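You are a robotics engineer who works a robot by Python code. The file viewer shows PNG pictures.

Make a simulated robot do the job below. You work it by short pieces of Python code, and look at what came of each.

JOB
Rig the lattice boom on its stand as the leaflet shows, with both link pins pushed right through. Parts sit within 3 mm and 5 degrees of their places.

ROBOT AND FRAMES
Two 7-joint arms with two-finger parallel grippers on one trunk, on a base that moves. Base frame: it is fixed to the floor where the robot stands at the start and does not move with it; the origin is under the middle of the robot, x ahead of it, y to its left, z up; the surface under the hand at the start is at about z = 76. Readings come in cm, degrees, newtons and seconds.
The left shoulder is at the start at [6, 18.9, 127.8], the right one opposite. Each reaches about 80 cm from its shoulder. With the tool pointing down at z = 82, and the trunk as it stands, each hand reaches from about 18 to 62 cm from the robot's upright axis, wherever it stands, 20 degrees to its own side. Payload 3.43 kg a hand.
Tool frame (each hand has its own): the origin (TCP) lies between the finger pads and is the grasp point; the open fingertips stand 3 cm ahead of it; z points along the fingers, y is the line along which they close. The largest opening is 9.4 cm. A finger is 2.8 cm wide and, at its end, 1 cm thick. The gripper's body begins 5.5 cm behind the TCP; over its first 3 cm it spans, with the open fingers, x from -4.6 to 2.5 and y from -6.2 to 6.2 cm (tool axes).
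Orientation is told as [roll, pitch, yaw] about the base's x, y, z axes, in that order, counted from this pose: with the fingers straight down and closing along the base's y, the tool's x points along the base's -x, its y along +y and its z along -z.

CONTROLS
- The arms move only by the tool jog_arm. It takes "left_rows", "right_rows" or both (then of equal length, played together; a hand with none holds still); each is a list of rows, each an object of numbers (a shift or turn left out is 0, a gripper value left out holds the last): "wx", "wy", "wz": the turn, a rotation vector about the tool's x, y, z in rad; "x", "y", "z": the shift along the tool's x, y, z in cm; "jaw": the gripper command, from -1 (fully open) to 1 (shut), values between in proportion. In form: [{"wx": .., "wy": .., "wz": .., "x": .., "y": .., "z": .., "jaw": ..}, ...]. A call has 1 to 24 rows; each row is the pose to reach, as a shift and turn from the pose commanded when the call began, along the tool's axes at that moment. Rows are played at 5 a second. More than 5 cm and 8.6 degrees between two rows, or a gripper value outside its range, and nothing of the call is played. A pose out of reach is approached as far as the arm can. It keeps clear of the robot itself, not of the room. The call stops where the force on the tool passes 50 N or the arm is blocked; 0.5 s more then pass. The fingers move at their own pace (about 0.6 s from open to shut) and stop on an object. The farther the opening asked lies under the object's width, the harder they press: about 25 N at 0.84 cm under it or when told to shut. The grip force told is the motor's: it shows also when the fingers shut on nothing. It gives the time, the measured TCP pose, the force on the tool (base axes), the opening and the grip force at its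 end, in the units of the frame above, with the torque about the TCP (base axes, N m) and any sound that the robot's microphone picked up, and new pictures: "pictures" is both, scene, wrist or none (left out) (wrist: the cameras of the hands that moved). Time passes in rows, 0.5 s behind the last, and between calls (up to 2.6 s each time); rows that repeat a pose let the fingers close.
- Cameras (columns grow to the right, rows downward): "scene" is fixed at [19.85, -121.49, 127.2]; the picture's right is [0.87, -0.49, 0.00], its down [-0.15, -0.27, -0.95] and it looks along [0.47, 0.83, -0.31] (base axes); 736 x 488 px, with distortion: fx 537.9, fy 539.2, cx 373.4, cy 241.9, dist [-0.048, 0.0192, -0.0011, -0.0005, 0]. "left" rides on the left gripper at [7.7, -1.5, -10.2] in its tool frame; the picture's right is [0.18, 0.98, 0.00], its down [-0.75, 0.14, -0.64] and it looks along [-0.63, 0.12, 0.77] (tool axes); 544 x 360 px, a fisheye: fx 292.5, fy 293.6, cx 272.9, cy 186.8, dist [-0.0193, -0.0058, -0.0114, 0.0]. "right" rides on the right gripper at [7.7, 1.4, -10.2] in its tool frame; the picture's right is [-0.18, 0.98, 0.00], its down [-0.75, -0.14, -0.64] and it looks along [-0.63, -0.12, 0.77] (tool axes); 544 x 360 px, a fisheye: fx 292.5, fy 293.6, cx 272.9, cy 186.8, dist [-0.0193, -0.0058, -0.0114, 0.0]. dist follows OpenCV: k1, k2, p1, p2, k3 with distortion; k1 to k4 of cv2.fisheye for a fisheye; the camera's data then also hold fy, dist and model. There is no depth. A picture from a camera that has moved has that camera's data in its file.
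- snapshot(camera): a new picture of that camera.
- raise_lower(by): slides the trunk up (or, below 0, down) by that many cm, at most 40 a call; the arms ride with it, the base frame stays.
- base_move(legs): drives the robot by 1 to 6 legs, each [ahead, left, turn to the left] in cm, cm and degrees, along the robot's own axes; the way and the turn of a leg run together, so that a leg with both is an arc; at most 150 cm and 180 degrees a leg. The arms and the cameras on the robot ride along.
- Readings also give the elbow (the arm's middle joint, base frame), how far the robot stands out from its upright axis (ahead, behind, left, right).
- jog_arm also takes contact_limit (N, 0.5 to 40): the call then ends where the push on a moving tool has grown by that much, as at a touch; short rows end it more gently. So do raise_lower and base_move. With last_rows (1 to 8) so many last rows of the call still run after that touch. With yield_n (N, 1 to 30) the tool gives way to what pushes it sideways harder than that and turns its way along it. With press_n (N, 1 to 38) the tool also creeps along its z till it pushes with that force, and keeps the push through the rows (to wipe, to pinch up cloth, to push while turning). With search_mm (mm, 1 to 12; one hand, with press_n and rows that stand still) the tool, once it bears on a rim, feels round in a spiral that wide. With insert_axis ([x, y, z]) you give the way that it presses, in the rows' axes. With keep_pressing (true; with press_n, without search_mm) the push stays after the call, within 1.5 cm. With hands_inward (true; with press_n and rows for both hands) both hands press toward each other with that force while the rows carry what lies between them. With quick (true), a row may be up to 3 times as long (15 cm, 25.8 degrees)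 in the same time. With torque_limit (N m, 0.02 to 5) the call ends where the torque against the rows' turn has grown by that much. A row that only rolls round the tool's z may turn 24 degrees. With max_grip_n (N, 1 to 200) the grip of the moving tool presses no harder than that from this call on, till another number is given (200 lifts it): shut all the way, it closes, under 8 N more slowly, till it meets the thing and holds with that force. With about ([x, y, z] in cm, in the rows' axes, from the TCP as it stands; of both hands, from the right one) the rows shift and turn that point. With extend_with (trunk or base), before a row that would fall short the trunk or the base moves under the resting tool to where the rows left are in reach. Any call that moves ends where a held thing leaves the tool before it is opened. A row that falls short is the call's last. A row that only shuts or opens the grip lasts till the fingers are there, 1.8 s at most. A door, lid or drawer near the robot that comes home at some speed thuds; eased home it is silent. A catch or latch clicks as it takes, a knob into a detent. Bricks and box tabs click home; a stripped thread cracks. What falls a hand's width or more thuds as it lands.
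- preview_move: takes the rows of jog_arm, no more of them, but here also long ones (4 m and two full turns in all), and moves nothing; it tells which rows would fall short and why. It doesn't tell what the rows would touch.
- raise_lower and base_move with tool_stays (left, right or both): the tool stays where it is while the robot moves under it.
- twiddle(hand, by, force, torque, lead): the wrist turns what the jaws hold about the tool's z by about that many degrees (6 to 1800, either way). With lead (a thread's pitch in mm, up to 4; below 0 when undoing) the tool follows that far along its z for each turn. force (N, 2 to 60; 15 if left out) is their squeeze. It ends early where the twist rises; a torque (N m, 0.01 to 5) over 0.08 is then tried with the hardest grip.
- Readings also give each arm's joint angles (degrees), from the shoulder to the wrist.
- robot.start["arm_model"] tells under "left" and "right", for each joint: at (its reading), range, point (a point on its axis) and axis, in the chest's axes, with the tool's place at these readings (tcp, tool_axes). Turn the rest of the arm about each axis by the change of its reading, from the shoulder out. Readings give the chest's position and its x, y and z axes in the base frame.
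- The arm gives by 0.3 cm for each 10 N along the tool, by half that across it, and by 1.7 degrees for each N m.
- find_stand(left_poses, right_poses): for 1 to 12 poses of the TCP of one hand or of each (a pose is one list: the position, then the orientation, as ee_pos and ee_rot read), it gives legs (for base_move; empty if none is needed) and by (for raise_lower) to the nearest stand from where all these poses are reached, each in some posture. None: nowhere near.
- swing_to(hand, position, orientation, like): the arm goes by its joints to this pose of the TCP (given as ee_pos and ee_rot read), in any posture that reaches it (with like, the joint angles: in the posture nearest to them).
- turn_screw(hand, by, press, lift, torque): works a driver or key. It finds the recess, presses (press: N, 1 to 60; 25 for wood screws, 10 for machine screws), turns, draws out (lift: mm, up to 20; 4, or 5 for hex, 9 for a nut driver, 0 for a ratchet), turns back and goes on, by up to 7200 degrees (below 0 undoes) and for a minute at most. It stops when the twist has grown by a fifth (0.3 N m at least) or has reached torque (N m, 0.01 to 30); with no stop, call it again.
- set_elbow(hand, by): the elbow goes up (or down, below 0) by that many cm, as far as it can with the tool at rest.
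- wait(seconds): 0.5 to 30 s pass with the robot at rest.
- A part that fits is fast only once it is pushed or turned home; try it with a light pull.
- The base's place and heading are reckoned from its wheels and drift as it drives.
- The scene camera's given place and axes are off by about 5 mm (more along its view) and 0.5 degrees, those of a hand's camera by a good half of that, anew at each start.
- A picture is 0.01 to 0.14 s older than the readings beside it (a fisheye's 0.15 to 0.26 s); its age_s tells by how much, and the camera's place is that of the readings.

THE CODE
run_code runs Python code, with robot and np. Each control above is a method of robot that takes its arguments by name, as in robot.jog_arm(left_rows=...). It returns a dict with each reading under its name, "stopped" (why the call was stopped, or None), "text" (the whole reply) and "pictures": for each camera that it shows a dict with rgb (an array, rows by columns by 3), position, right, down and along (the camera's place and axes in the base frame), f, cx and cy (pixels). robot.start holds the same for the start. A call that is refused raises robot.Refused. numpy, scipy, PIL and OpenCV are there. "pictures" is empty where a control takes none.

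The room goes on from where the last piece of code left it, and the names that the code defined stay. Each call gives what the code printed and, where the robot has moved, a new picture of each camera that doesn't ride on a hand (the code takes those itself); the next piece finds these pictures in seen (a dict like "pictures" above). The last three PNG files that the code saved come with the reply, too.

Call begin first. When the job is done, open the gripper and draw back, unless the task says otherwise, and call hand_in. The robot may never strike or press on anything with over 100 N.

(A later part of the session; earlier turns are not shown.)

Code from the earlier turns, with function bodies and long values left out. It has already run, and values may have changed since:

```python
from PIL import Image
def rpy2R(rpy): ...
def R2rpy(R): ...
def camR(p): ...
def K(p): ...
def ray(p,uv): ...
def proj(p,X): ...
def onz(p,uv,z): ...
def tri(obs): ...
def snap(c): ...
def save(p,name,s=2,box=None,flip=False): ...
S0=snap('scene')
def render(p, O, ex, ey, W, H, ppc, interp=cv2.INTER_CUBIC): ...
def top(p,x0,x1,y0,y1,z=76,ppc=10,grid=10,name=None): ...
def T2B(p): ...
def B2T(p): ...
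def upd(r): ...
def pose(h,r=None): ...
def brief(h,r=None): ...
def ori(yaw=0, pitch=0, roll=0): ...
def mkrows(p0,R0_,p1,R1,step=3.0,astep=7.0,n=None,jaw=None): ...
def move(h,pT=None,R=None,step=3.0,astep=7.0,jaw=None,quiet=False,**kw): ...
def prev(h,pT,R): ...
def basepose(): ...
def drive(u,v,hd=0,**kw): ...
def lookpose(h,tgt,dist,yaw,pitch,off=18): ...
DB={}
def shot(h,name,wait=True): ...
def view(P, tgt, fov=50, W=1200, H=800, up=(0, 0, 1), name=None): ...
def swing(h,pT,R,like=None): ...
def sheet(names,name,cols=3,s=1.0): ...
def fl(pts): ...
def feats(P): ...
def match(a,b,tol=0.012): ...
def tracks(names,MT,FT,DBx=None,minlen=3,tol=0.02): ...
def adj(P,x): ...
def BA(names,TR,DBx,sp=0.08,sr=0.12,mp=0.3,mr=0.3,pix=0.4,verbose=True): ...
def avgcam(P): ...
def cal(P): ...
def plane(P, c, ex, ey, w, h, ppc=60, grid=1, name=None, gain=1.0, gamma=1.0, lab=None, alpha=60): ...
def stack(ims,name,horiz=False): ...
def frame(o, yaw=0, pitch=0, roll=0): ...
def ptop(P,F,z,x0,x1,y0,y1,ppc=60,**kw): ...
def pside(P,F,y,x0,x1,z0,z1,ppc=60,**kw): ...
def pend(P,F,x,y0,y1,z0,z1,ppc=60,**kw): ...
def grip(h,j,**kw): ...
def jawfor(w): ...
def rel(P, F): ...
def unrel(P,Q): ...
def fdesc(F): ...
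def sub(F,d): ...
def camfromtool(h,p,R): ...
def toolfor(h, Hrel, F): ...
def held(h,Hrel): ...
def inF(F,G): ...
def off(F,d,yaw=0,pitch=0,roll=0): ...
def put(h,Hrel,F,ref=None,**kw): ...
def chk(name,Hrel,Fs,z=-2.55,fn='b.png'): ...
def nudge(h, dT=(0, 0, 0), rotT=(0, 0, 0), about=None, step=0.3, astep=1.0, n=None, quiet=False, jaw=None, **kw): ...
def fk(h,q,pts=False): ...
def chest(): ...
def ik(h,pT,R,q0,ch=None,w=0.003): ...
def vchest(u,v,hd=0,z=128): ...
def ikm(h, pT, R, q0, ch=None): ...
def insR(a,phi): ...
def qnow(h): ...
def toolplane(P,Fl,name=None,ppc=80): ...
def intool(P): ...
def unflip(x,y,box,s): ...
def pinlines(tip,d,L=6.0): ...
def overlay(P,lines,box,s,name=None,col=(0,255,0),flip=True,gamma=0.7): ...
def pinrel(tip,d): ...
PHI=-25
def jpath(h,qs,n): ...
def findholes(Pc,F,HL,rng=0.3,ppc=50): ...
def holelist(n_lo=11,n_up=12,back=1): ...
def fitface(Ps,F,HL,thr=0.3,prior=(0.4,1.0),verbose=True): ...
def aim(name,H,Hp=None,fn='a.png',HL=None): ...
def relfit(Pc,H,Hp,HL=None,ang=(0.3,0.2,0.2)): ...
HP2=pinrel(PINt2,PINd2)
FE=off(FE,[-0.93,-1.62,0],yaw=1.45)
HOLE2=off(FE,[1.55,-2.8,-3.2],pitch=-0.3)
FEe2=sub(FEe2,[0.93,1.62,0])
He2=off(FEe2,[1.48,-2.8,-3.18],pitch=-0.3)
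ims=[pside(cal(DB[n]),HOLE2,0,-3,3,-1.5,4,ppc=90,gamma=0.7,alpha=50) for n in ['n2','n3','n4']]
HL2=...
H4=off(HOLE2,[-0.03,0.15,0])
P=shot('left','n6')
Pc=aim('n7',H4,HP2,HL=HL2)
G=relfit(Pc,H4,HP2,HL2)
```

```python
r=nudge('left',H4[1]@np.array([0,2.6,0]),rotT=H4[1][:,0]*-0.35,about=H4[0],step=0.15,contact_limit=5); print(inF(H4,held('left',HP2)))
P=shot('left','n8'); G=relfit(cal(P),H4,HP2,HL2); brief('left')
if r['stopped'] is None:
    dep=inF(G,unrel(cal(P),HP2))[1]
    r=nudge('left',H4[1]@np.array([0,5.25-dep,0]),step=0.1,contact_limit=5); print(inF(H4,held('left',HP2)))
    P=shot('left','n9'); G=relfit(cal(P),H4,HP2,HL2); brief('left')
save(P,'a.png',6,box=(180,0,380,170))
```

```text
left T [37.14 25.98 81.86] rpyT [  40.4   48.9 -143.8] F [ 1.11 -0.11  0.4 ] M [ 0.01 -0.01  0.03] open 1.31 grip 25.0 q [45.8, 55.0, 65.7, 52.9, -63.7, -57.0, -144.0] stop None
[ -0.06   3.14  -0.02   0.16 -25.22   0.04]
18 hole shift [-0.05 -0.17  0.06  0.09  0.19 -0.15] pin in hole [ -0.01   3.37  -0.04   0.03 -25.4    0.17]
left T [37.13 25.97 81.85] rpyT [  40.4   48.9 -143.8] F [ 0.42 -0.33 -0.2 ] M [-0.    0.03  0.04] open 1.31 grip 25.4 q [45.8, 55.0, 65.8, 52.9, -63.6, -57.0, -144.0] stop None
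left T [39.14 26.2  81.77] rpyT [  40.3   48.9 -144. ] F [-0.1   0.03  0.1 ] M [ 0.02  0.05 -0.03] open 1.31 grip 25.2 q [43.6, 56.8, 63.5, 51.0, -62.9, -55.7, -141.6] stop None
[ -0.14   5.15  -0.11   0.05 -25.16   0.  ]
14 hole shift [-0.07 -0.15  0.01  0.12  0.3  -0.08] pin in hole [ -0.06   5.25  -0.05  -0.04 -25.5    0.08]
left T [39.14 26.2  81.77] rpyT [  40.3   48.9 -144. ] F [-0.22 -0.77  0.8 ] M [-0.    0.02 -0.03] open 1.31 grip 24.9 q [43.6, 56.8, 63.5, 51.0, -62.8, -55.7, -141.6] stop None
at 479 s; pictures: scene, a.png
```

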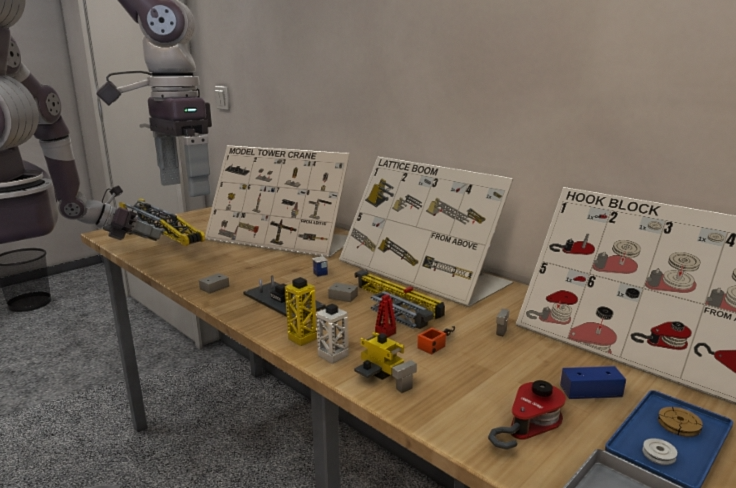

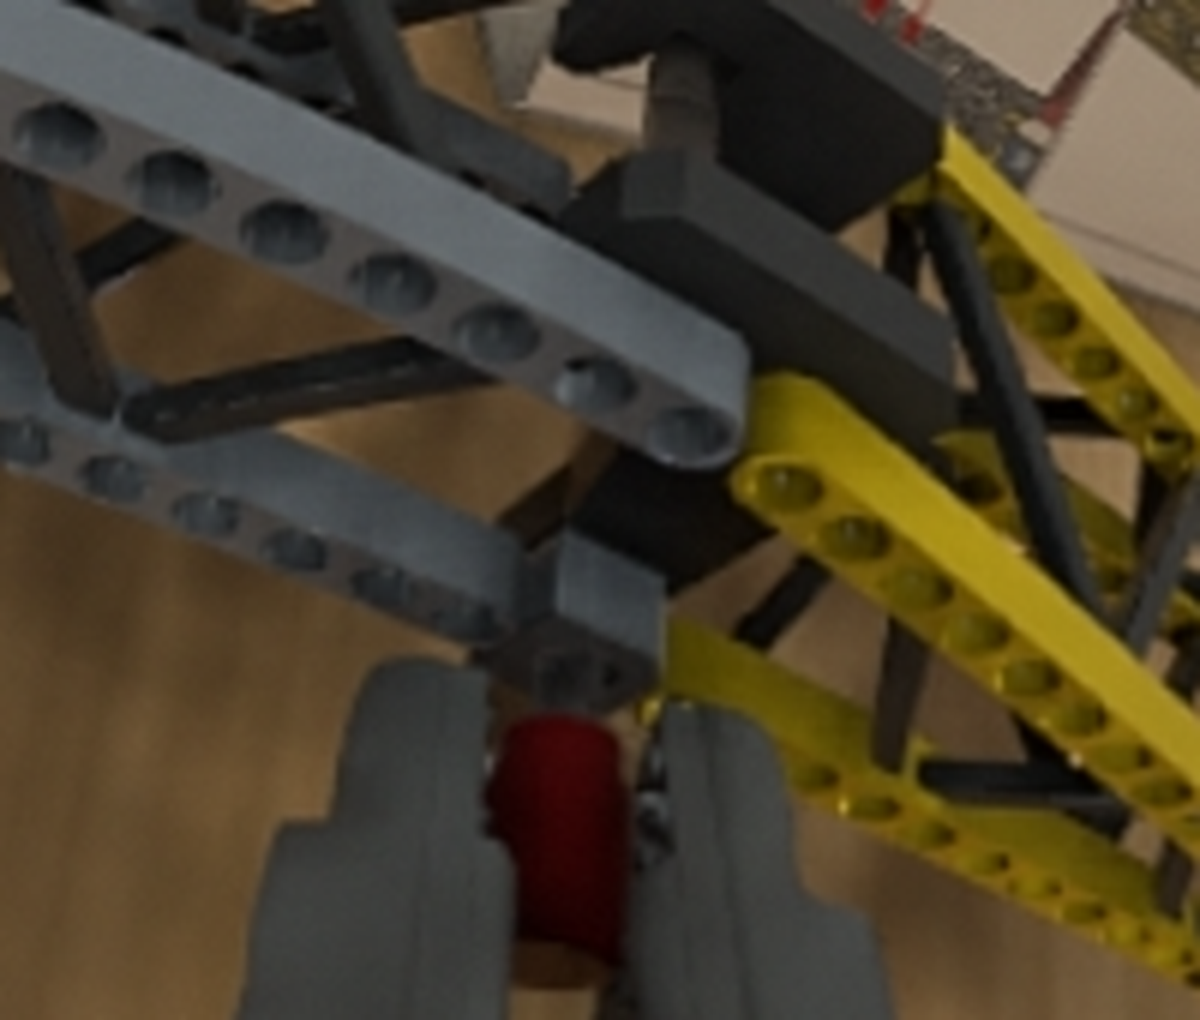

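```python
r=upd(robot.jog_arm(left_rows=[dict(jaw=float(jawfor(w))) for w in [1.0,1.3,1.7,2.2,2.2]])); brief('left')
nudge('left',H4[1]@np.array([0,-1.0,0]),step=0.3,contact_limit=4)
shot('left','n10'); y0=inF(H4,held('left',HP2)); print(y0)
grip('left',1,max_grip_n=20)
shot('left','n11')
nudge('left',H4[1]@np.array([0,1.0,0]),step=0.06,contact_limit=3); print(inF(H4,held('left',HP2))-y0)
upd(robot.wait(seconds=1.5)); brief('left'); shot('left','n12')
stack([Image.fromarray(DB[n]['rgb'][60:190,225:325]).resize((400,520),Image.LANCZOS).point(lambda v:255*(v/255)**0.6) for n in ('n10','n11','n12','k15')],'a.png',True)
```

```text
left T [39.13 26.17 81.76] rpyT [  40.4   48.7 -143.9] F [ 0.77  0.5  -0.4 ] M [ 0.04 -0.   -0.01] open 2.16 grip 0.1 q [43.5, 56.6, 63.5, 51.1, -62.9, -55.5, -141.5] stop None
left T [38.1  26.14 82.05] rpyT [  40.4   48.7 -143.9] F [ 0.6 -0.8  0.1] M [-0.01  0.01  0.01] open 2.16 grip 0.0 q [44.7, 55.7, 64.7, 52.1, -63.4, -56.2, -142.6] stop None
[ -0.15   4.11   0.15   0.14 -25.33  -0.15]
left T [38.06 26.13 82.05] rpyT [  40.3   48.4 -143.9] F [-0.18 -0.26 -0.2 ] M [ 0.02 -0.01  0.01] open 1.3 grip 17.0 q [44.8, 55.6, 64.7, 52.2, -63.5, -56.1, -142.5] stop None
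left T [38.85 26.14 81.91] rpyT [  40.3   48.5 -143.9] F [-1.16  1.38  0.4 ] M [-0.03  0.03  0.02] open 1.3 grip 16.5 q [43.6, 56.3, 63.9, 51.4, -62.9, -55.6, -141.6] stop stopped in row 17 (left hand): the force on the tool changed by as much as was asked; the commanded pose now lies on the row's line, as far along as the tool got
[ 0.04  0.73 -0.17  0.17 -0.05 -0.23]
left T [38.85 26.14 81.91] rpyT [  40.3   48.5 -143.9] F [0.12 1.84 0.4 ] M [ 0.02 -0.01  0.03] open 1.3 grip 16.7 q [43.6, 56.3, 63.9, 51.4, -62.8, -55.6, -141.6] stop None
at 490 s; pictures: scene, a.png
```

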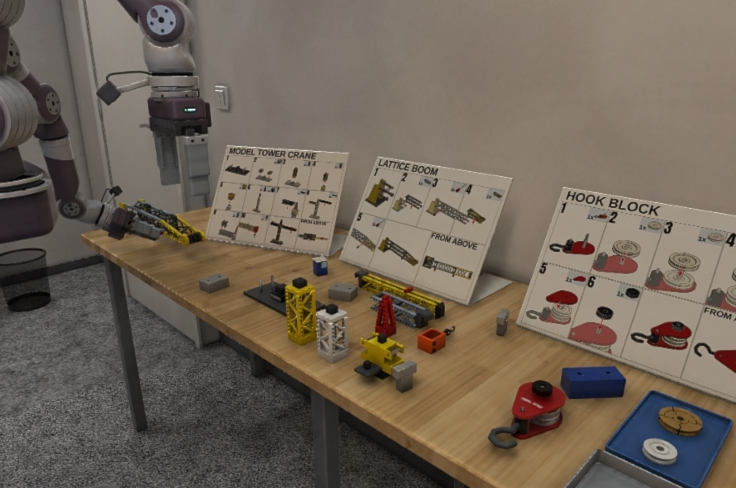

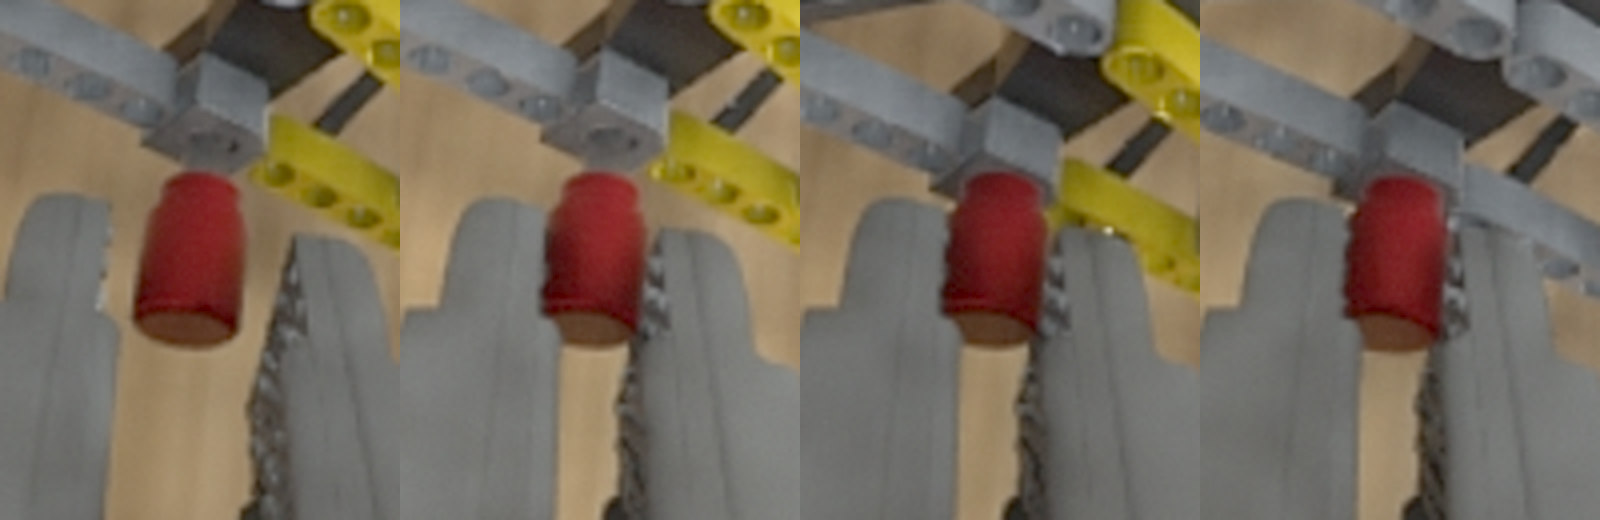

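```python
nudge('left',H4[1]@np.array([-0.03,0.2,0]),step=0.04,contact_limit=4); print(inF(H4,held('left',HP2))-y0)
upd(robot.wait(seconds=1.5)); brief('left'); shot('left','n13')
r=upd(robot.jog_arm(left_rows=[dict(jaw=float(jawfor(w))) for w in [1.0,1.3,1.7,2.2,2.8,2.8]])); brief('left')
shot('left','n14')
nudge('left',H4[1]@np.array([0,-3.5,0.0]),step=0.5,contact_limit=4)
shot('left','n15')
stack([Image.fromarray(DB[n]['rgb'][y:y+130,225:325]).resize((400,520),Image.LANCZOS).point(lambda v:255*(v/255)**0.6) for n,y in (('n13',60),('n14',60),('n15',20),('k17',20))],'a.png',True)
```

```text
left T [39.07 26.13 81.97] rpyT [  40.3   48.5 -144. ] F [-2.88 -1.66  1.2 ] M [-0.04  0.02 -0.06] open 1.3 grip 16.5 q [43.5, 56.4, 63.5, 51.3, -63.1, -55.4, -141.2] stop None
[ 0.08  0.96 -0.11  0.07 -0.05 -0.23]
left T [39.08 26.12 81.98] rpyT [  40.3   48.5 -144. ] F [-3.3 -0.6  1.4] M [-0.02 -0.   -0.01] open 1.3 grip 17.3 q [43.5, 56.4, 63.5, 51.3, -63.1, -55.4, -141.2] stop None
left T [39.22 26.11 82.03] rpyT [  40.1   48.7 -144.2] F [-0.45  0.24  0.4 ] M [-0.02  0.03  0.01] open 2.76 grip 0.0 q [43.4, 56.4, 63.5, 51.2, -63.0, -55.3, -141.4] stop None
left T [35.76 25.99 81.92] rpyT [  40.    48.8 -144.2] F [ 0.79  0.92 -0.3 ] M [-0.01 -0.01 -0.04] open 2.76 grip 0.1 q [47.8, 53.6, 67.4, 54.2, -65.0, -57.6, -145.6] stop None
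at 499 s; pictures: scene, a.png
```

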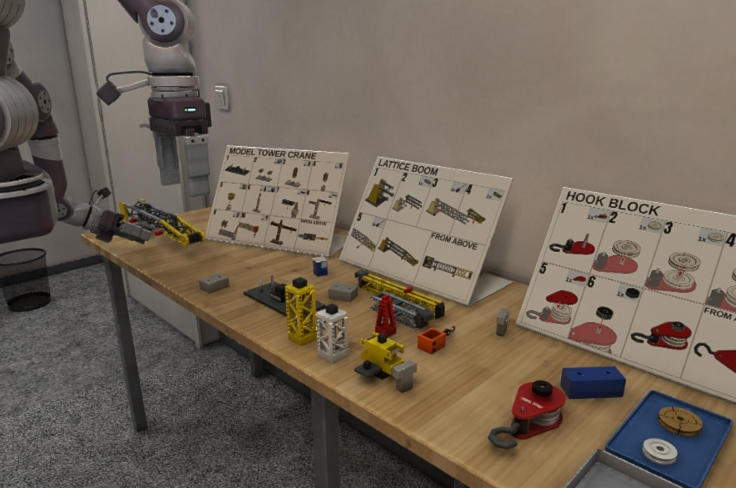

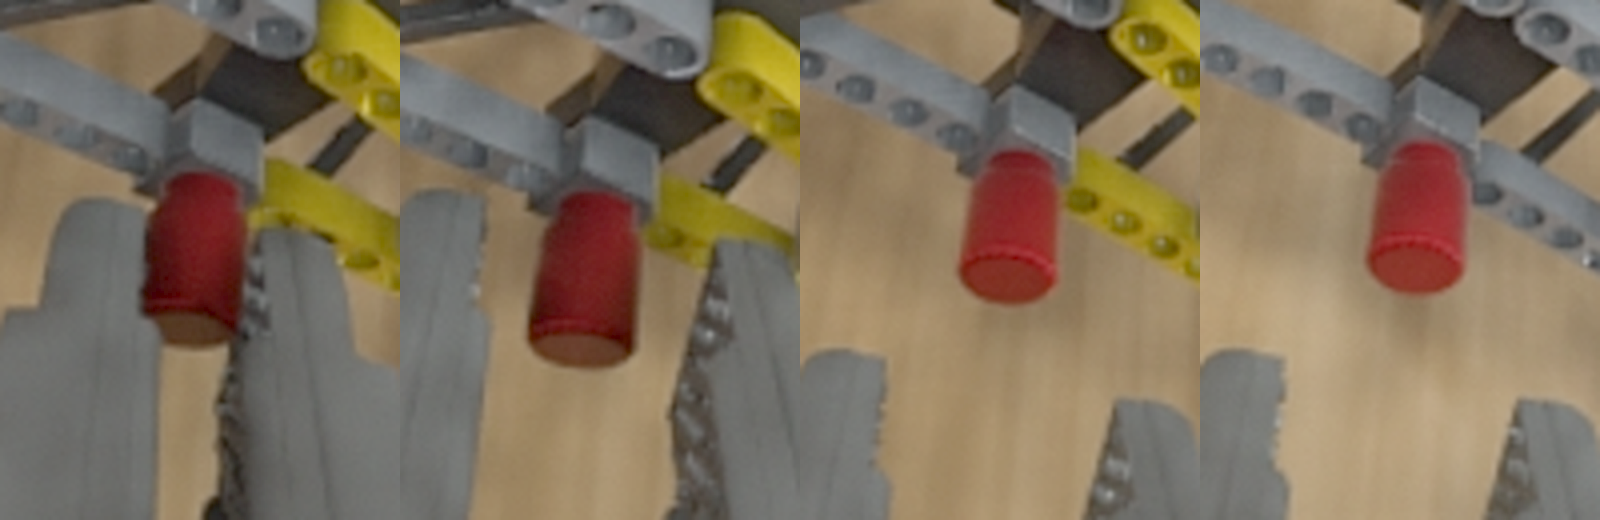

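```python
move('left',[31,26,100],None,step=2.5,contact_limit=6)
grip('left',-1,max_grip_n=200)
q,e,m=ikm('left',[35,24,104],ori(0,0),np.array([30,30,20,100,0,30,-30.]))
rows=jpath('left',[q],24); pv=robot.preview_move(left_rows=rows)['text']; print(pv)
if pv.startswith('every'):
    r=upd(robot.jog_arm(left_rows=rows)); brief('left')
r=upd(robot.raise_lower(by=4))
r=drive(1,8,3.3)
move('left',[44,30,103],ori(93.5,0),astep=8)
P=shot('left','f0'); ptop(cal(P),FE,0.36,-28,12,-7,7,ppc=38,gamma=0.7,name='a.png')
```

```text
left T [31.11 26.03 99.92] rpyT [  40.    48.7 -144.2] F [ 0.25  0.14 -0.2 ] M [-0.    0.02  0.  ] open 2.76 grip 0.0 q [55.3, 9.6, 69.1, 90.0, -76.7, -56.4, -137.8] stop None
left T [31.07 26.02 99.93] rpyT [  40.    48.7 -144.2] F [-0.14  0.25  0.4 ] M [ 0.02 -0.03  0.03] open 9.4 grip 0.1 q [55.4, 9.5, 69.1, 90.1, -76.8, -56.4, -137.7] stop None
   [32.98 30.8  99.37] [ 0.76  0.02 -0.65]
   [34.11 34.18 99.53] [ 0.63  0.18 -0.76]
   [ 34.56  35.35 100.16] [ 0.46  0.27 -0.85]
   [ 34.67  33.98 101.03] [ 0.29  0.27 -0.92]
   [ 34.77  30.09 102.21] [ 0.13  0.17 -0.98]
   [ 34.99  24.   104.  ] [-0. -0. -1.]
every row is in reach
left T [ 35.05  24.16 104.  ] rpyT [-0.2  0.2  0.1] F [-0.49  0.46  0.3 ] M [ 0.02  0.03 -0.03] open 9.4 grip 0.1 q [23.9, 29.8, 12.0, 100.9, 0.0, 37.4, -25.9] stop None
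base [1.33 7.92 3.4 ] None
left T [ 43.86  29.88 103.12] rpyT [ 0.   0.  93.5] F [0.  0.  0.3] M [ 0.04 -0.01  0.  ] open 9.4 grip 0.1 q [0.7, 31.7, 16.6, 104.5, 0.0, 27.2, 89.5] stop None
at 521 s; pictures: scene, a.png
```

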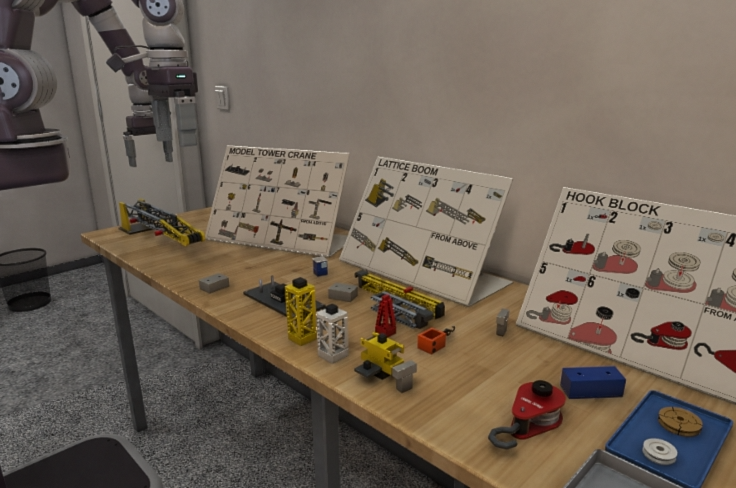

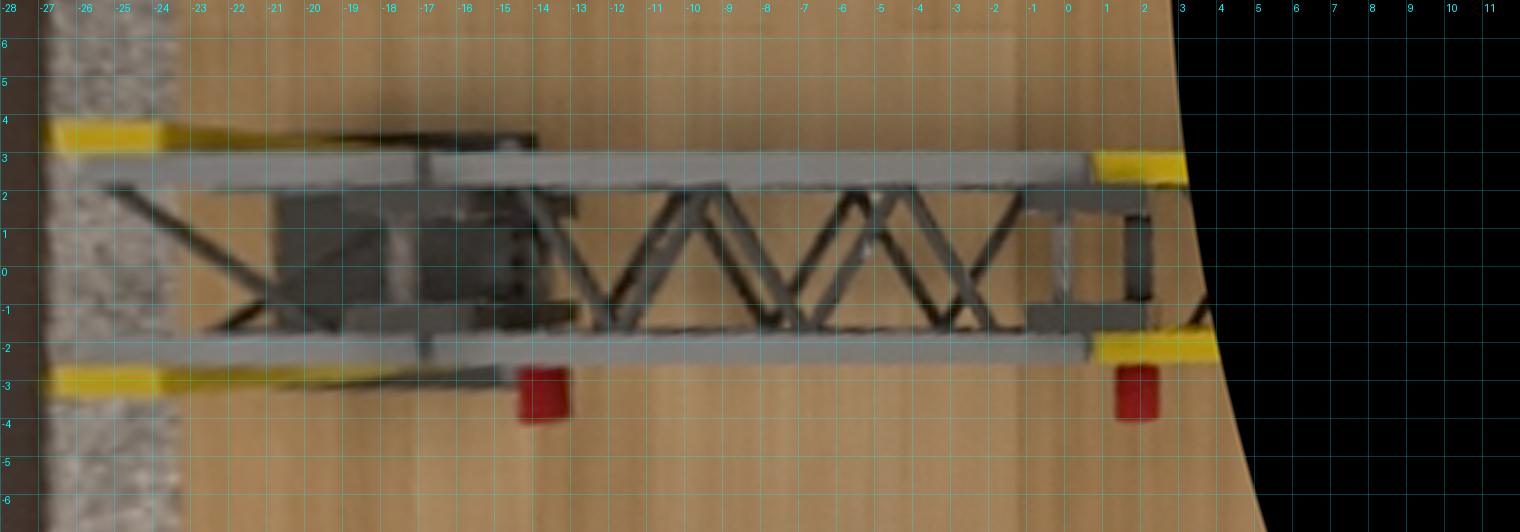

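```python
FE=off(FE,[-0.15,0.2,0]); ims=[]
for X0 in [-16,1.6]:
    for Y in [-3.4,3.6]:
        t=FE[0]+FE[1]@np.array([X0-1.0,Y-1.5,0]); move('left',[t[0],t[1],92],ori(93.5,0),step=2.5,contact_limit=5,quiet=True)
        P=shot('left','f_%g_%g'%(X0,Y)); Pc=cal(P)
        y0_,y1_=(-5.5,-1.0) if Y<0 else (0,4.5)
        ims.append(ptop(Pc,FE,-3.2,X0-2,X0+2,y0_,y1_,ppc=100,gamma=0.7,grid=0.5,alpha=40))
stack(ims,'a.png',True); brief('left')
```

```text
left T [47.77 27.17 92.11] rpyT [ 0.1 -0.1 93.4] F [ 0.55  0.46 -0.2 ] M [ 0.02 -0.03 -0.02] open 9.4 grip 0.0 q [-3.5, 51.3, 19.9, 86.9, -0.1, 21.8, 93.7] stop None
at 546 s; pictures: scene, a.png
```

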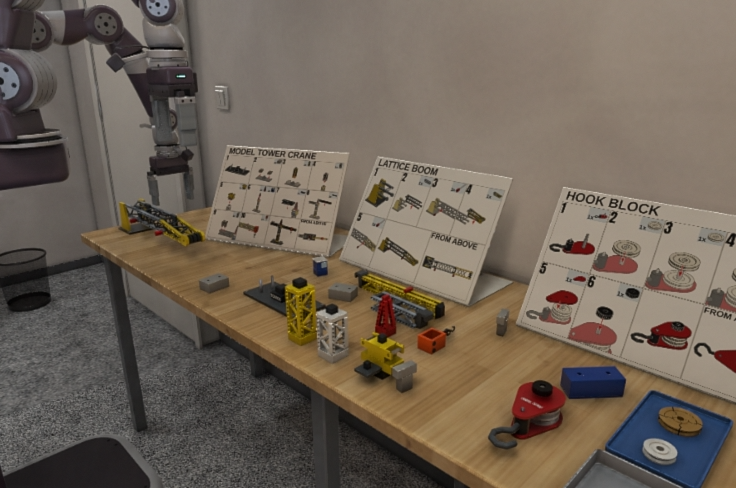

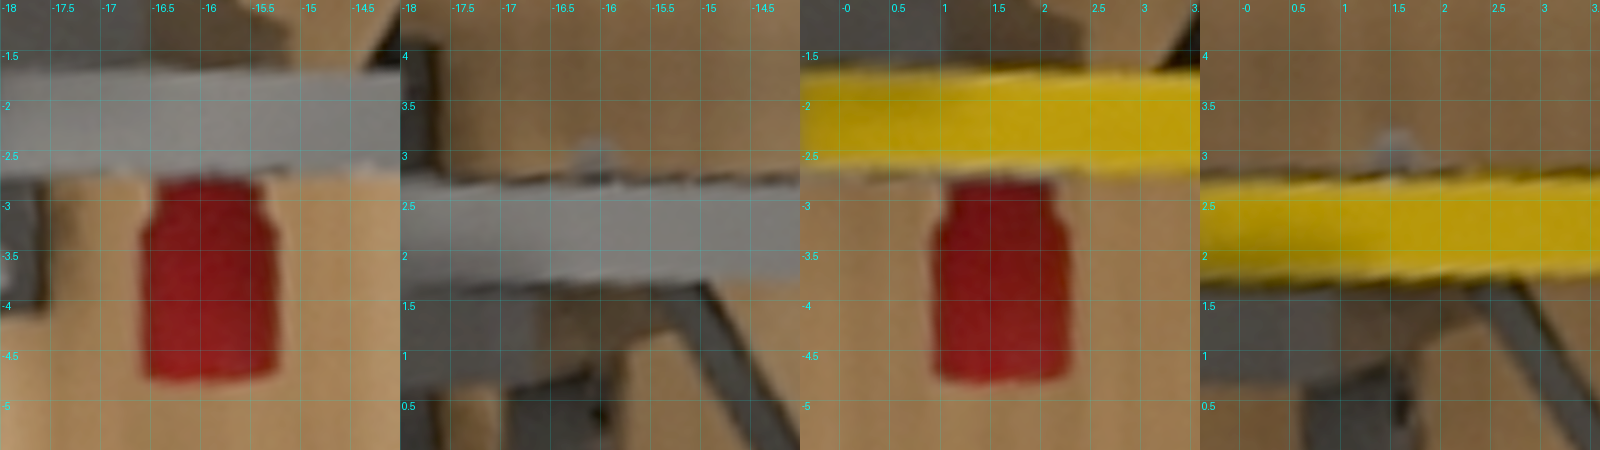

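```python
move('left',[45,28,104],ori(93.5,0),step=3)
move('left',[36,30,108],ori(0,8),astep=8)
r=upd(robot.wait(seconds=10)); brief('left'); brief('right')
P=shot('left','final'); view(cal(P),[45,30,82],80,1400,700,name='a.png')
r=drive(-8,8,3.3)
S1=snap('scene')
stack([Image.fromarray(s['rgb'][130:488,70:736]).resize((1332,716),Image.LANCZOS) for s in (S0,S1)],'b.png')
brief('left');brief('right')
```

```text
left T [ 45.17  27.96 103.78] rpyT [ 0.   0.  93.4] F [0.62 0.34 0.4 ] M [-0.02  0.01  0.01] open 9.4 grip 0.1 q [-2.2, 31.2, 18.2, 100.5, 0.0, 30.2, 92.3] stop None
left T [ 35.81  30.05 108.14] rpyT [-0.1 -8.5 -0.2] F [-0.19  0.06 -0.2 ] M [ 0.01 -0.    0.02] open 9.4 grip 0.1 q [2.8, 8.5, 22.8, 126.6, 4.7, 13.8, -11.0] stop None
left T [ 35.86  30.07 108.11] rpyT [-0.1 -8.2 -0.2] F [-0.45  0.24 -0.1 ] M [ 0.02  0.   -0.02] open 9.4 grip 0.1 q [2.8, 8.6, 22.8, 126.5, 4.4, 13.9, -10.5] stop None
right T [ 29.86 -25.05 116.1 ] rpyT [-0.3  0.5  1.3] F [-0.02 -0.41 -0.2 ] M [-0.03  0.01  0.  ] open 9.41 grip 0.1 q [36.9, 5.9, 0.8, 135.7, -0.6, 37.7, -34.4] stop None
base [-8.4   8.11  3.3 ] None
left T [ 26.27  30.37 108.24] rpyT [-0.1 -8.2 -0. ] F [ 0.38 -0.84 -0.9 ] M [ 0.03  0.01 -0.01] open 9.4 grip 0.2 q [2.8, 8.8, 22.6, 126.3, 4.1, 14.3, -10.2] stop None
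right T [ 20.37 -24.86 116.08] rpyT [-0.1  0.2  1.4] F [-0.11 -0.38  0.4 ] M [-0.03 -0.   -0.01] open 9.41 grip 0.0 q [36.9, 5.9, 0.8, 135.8, -0.6, 37.7, -34.4] stop None
at 562 s; pictures: scene, a.png, b.png
```

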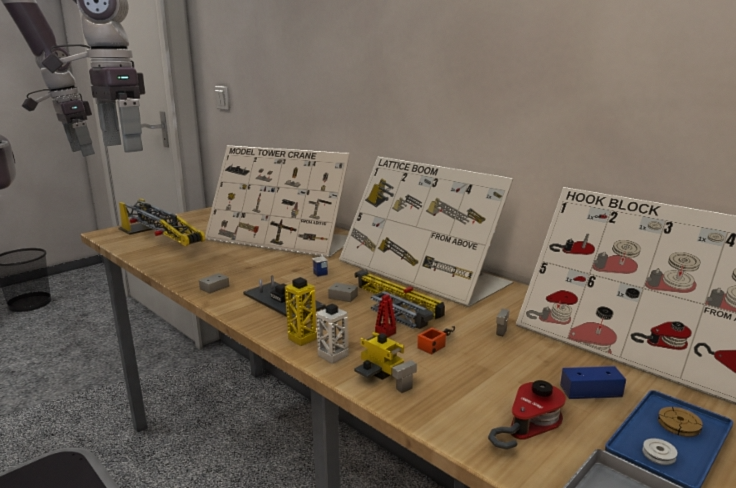

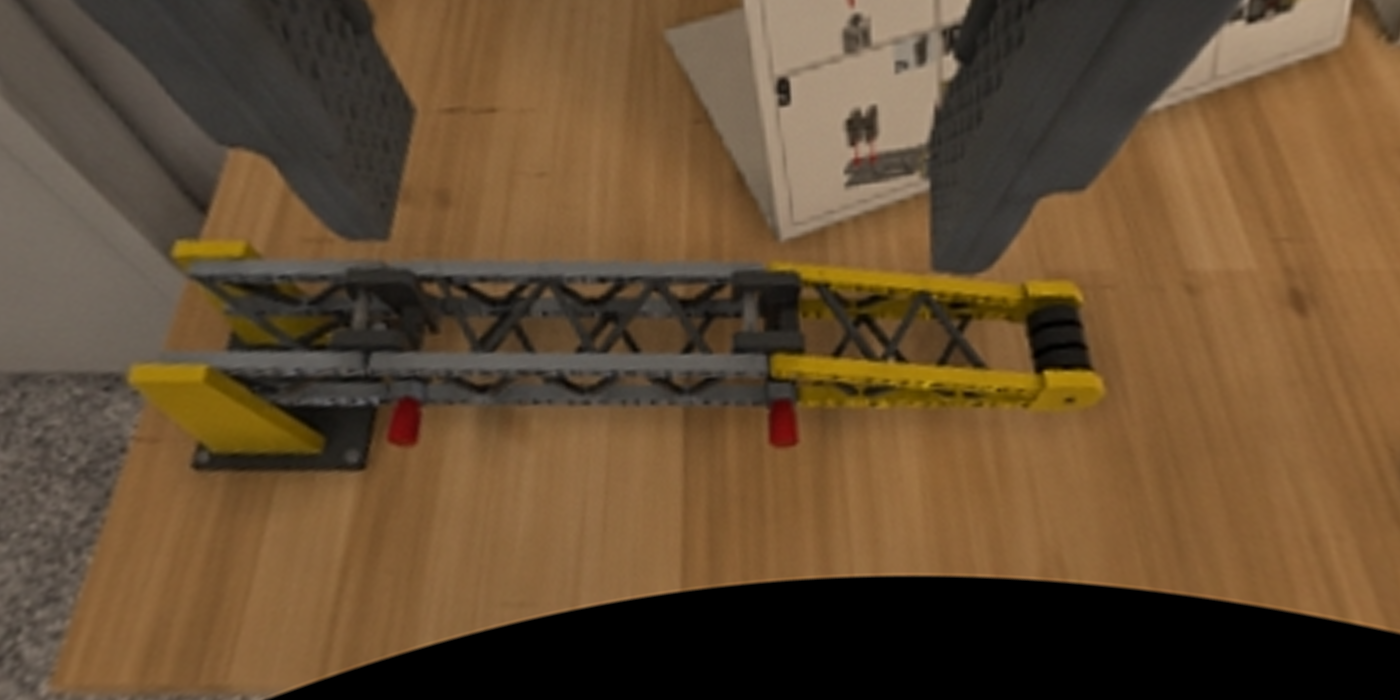

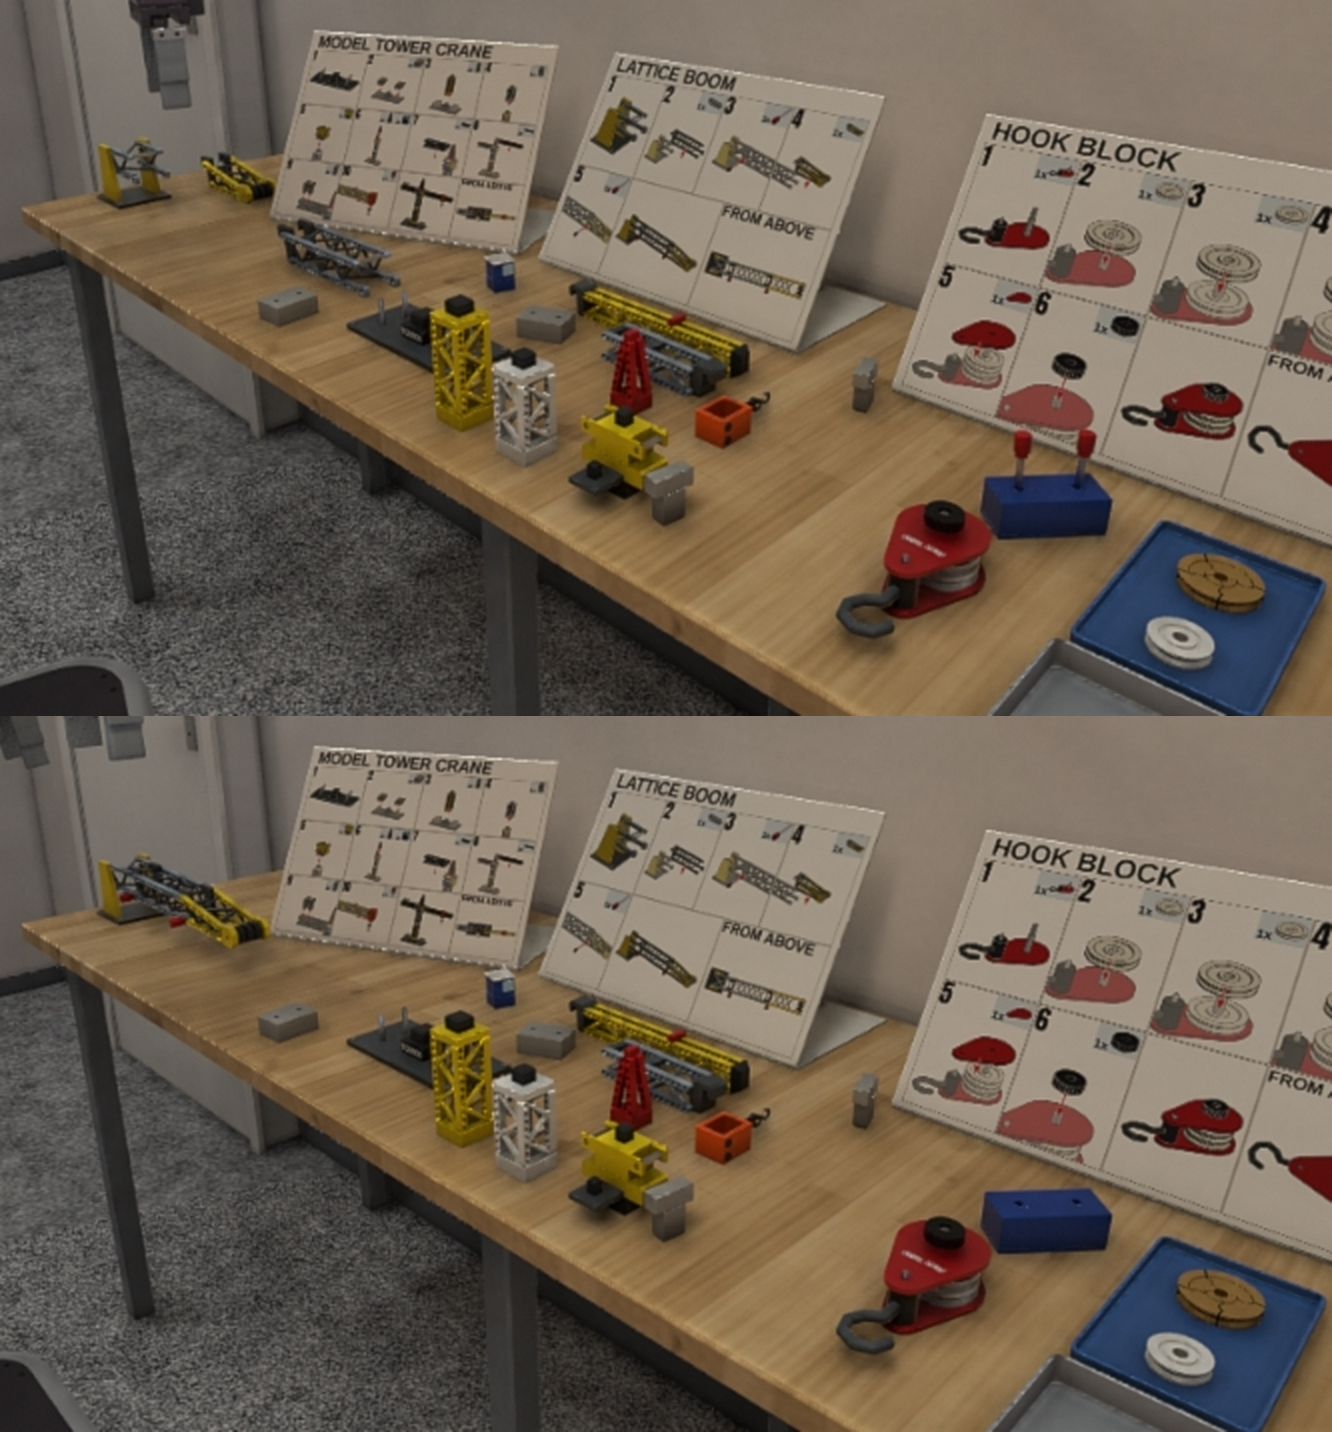

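Request:
hand_in()

```text
Handed in.
```

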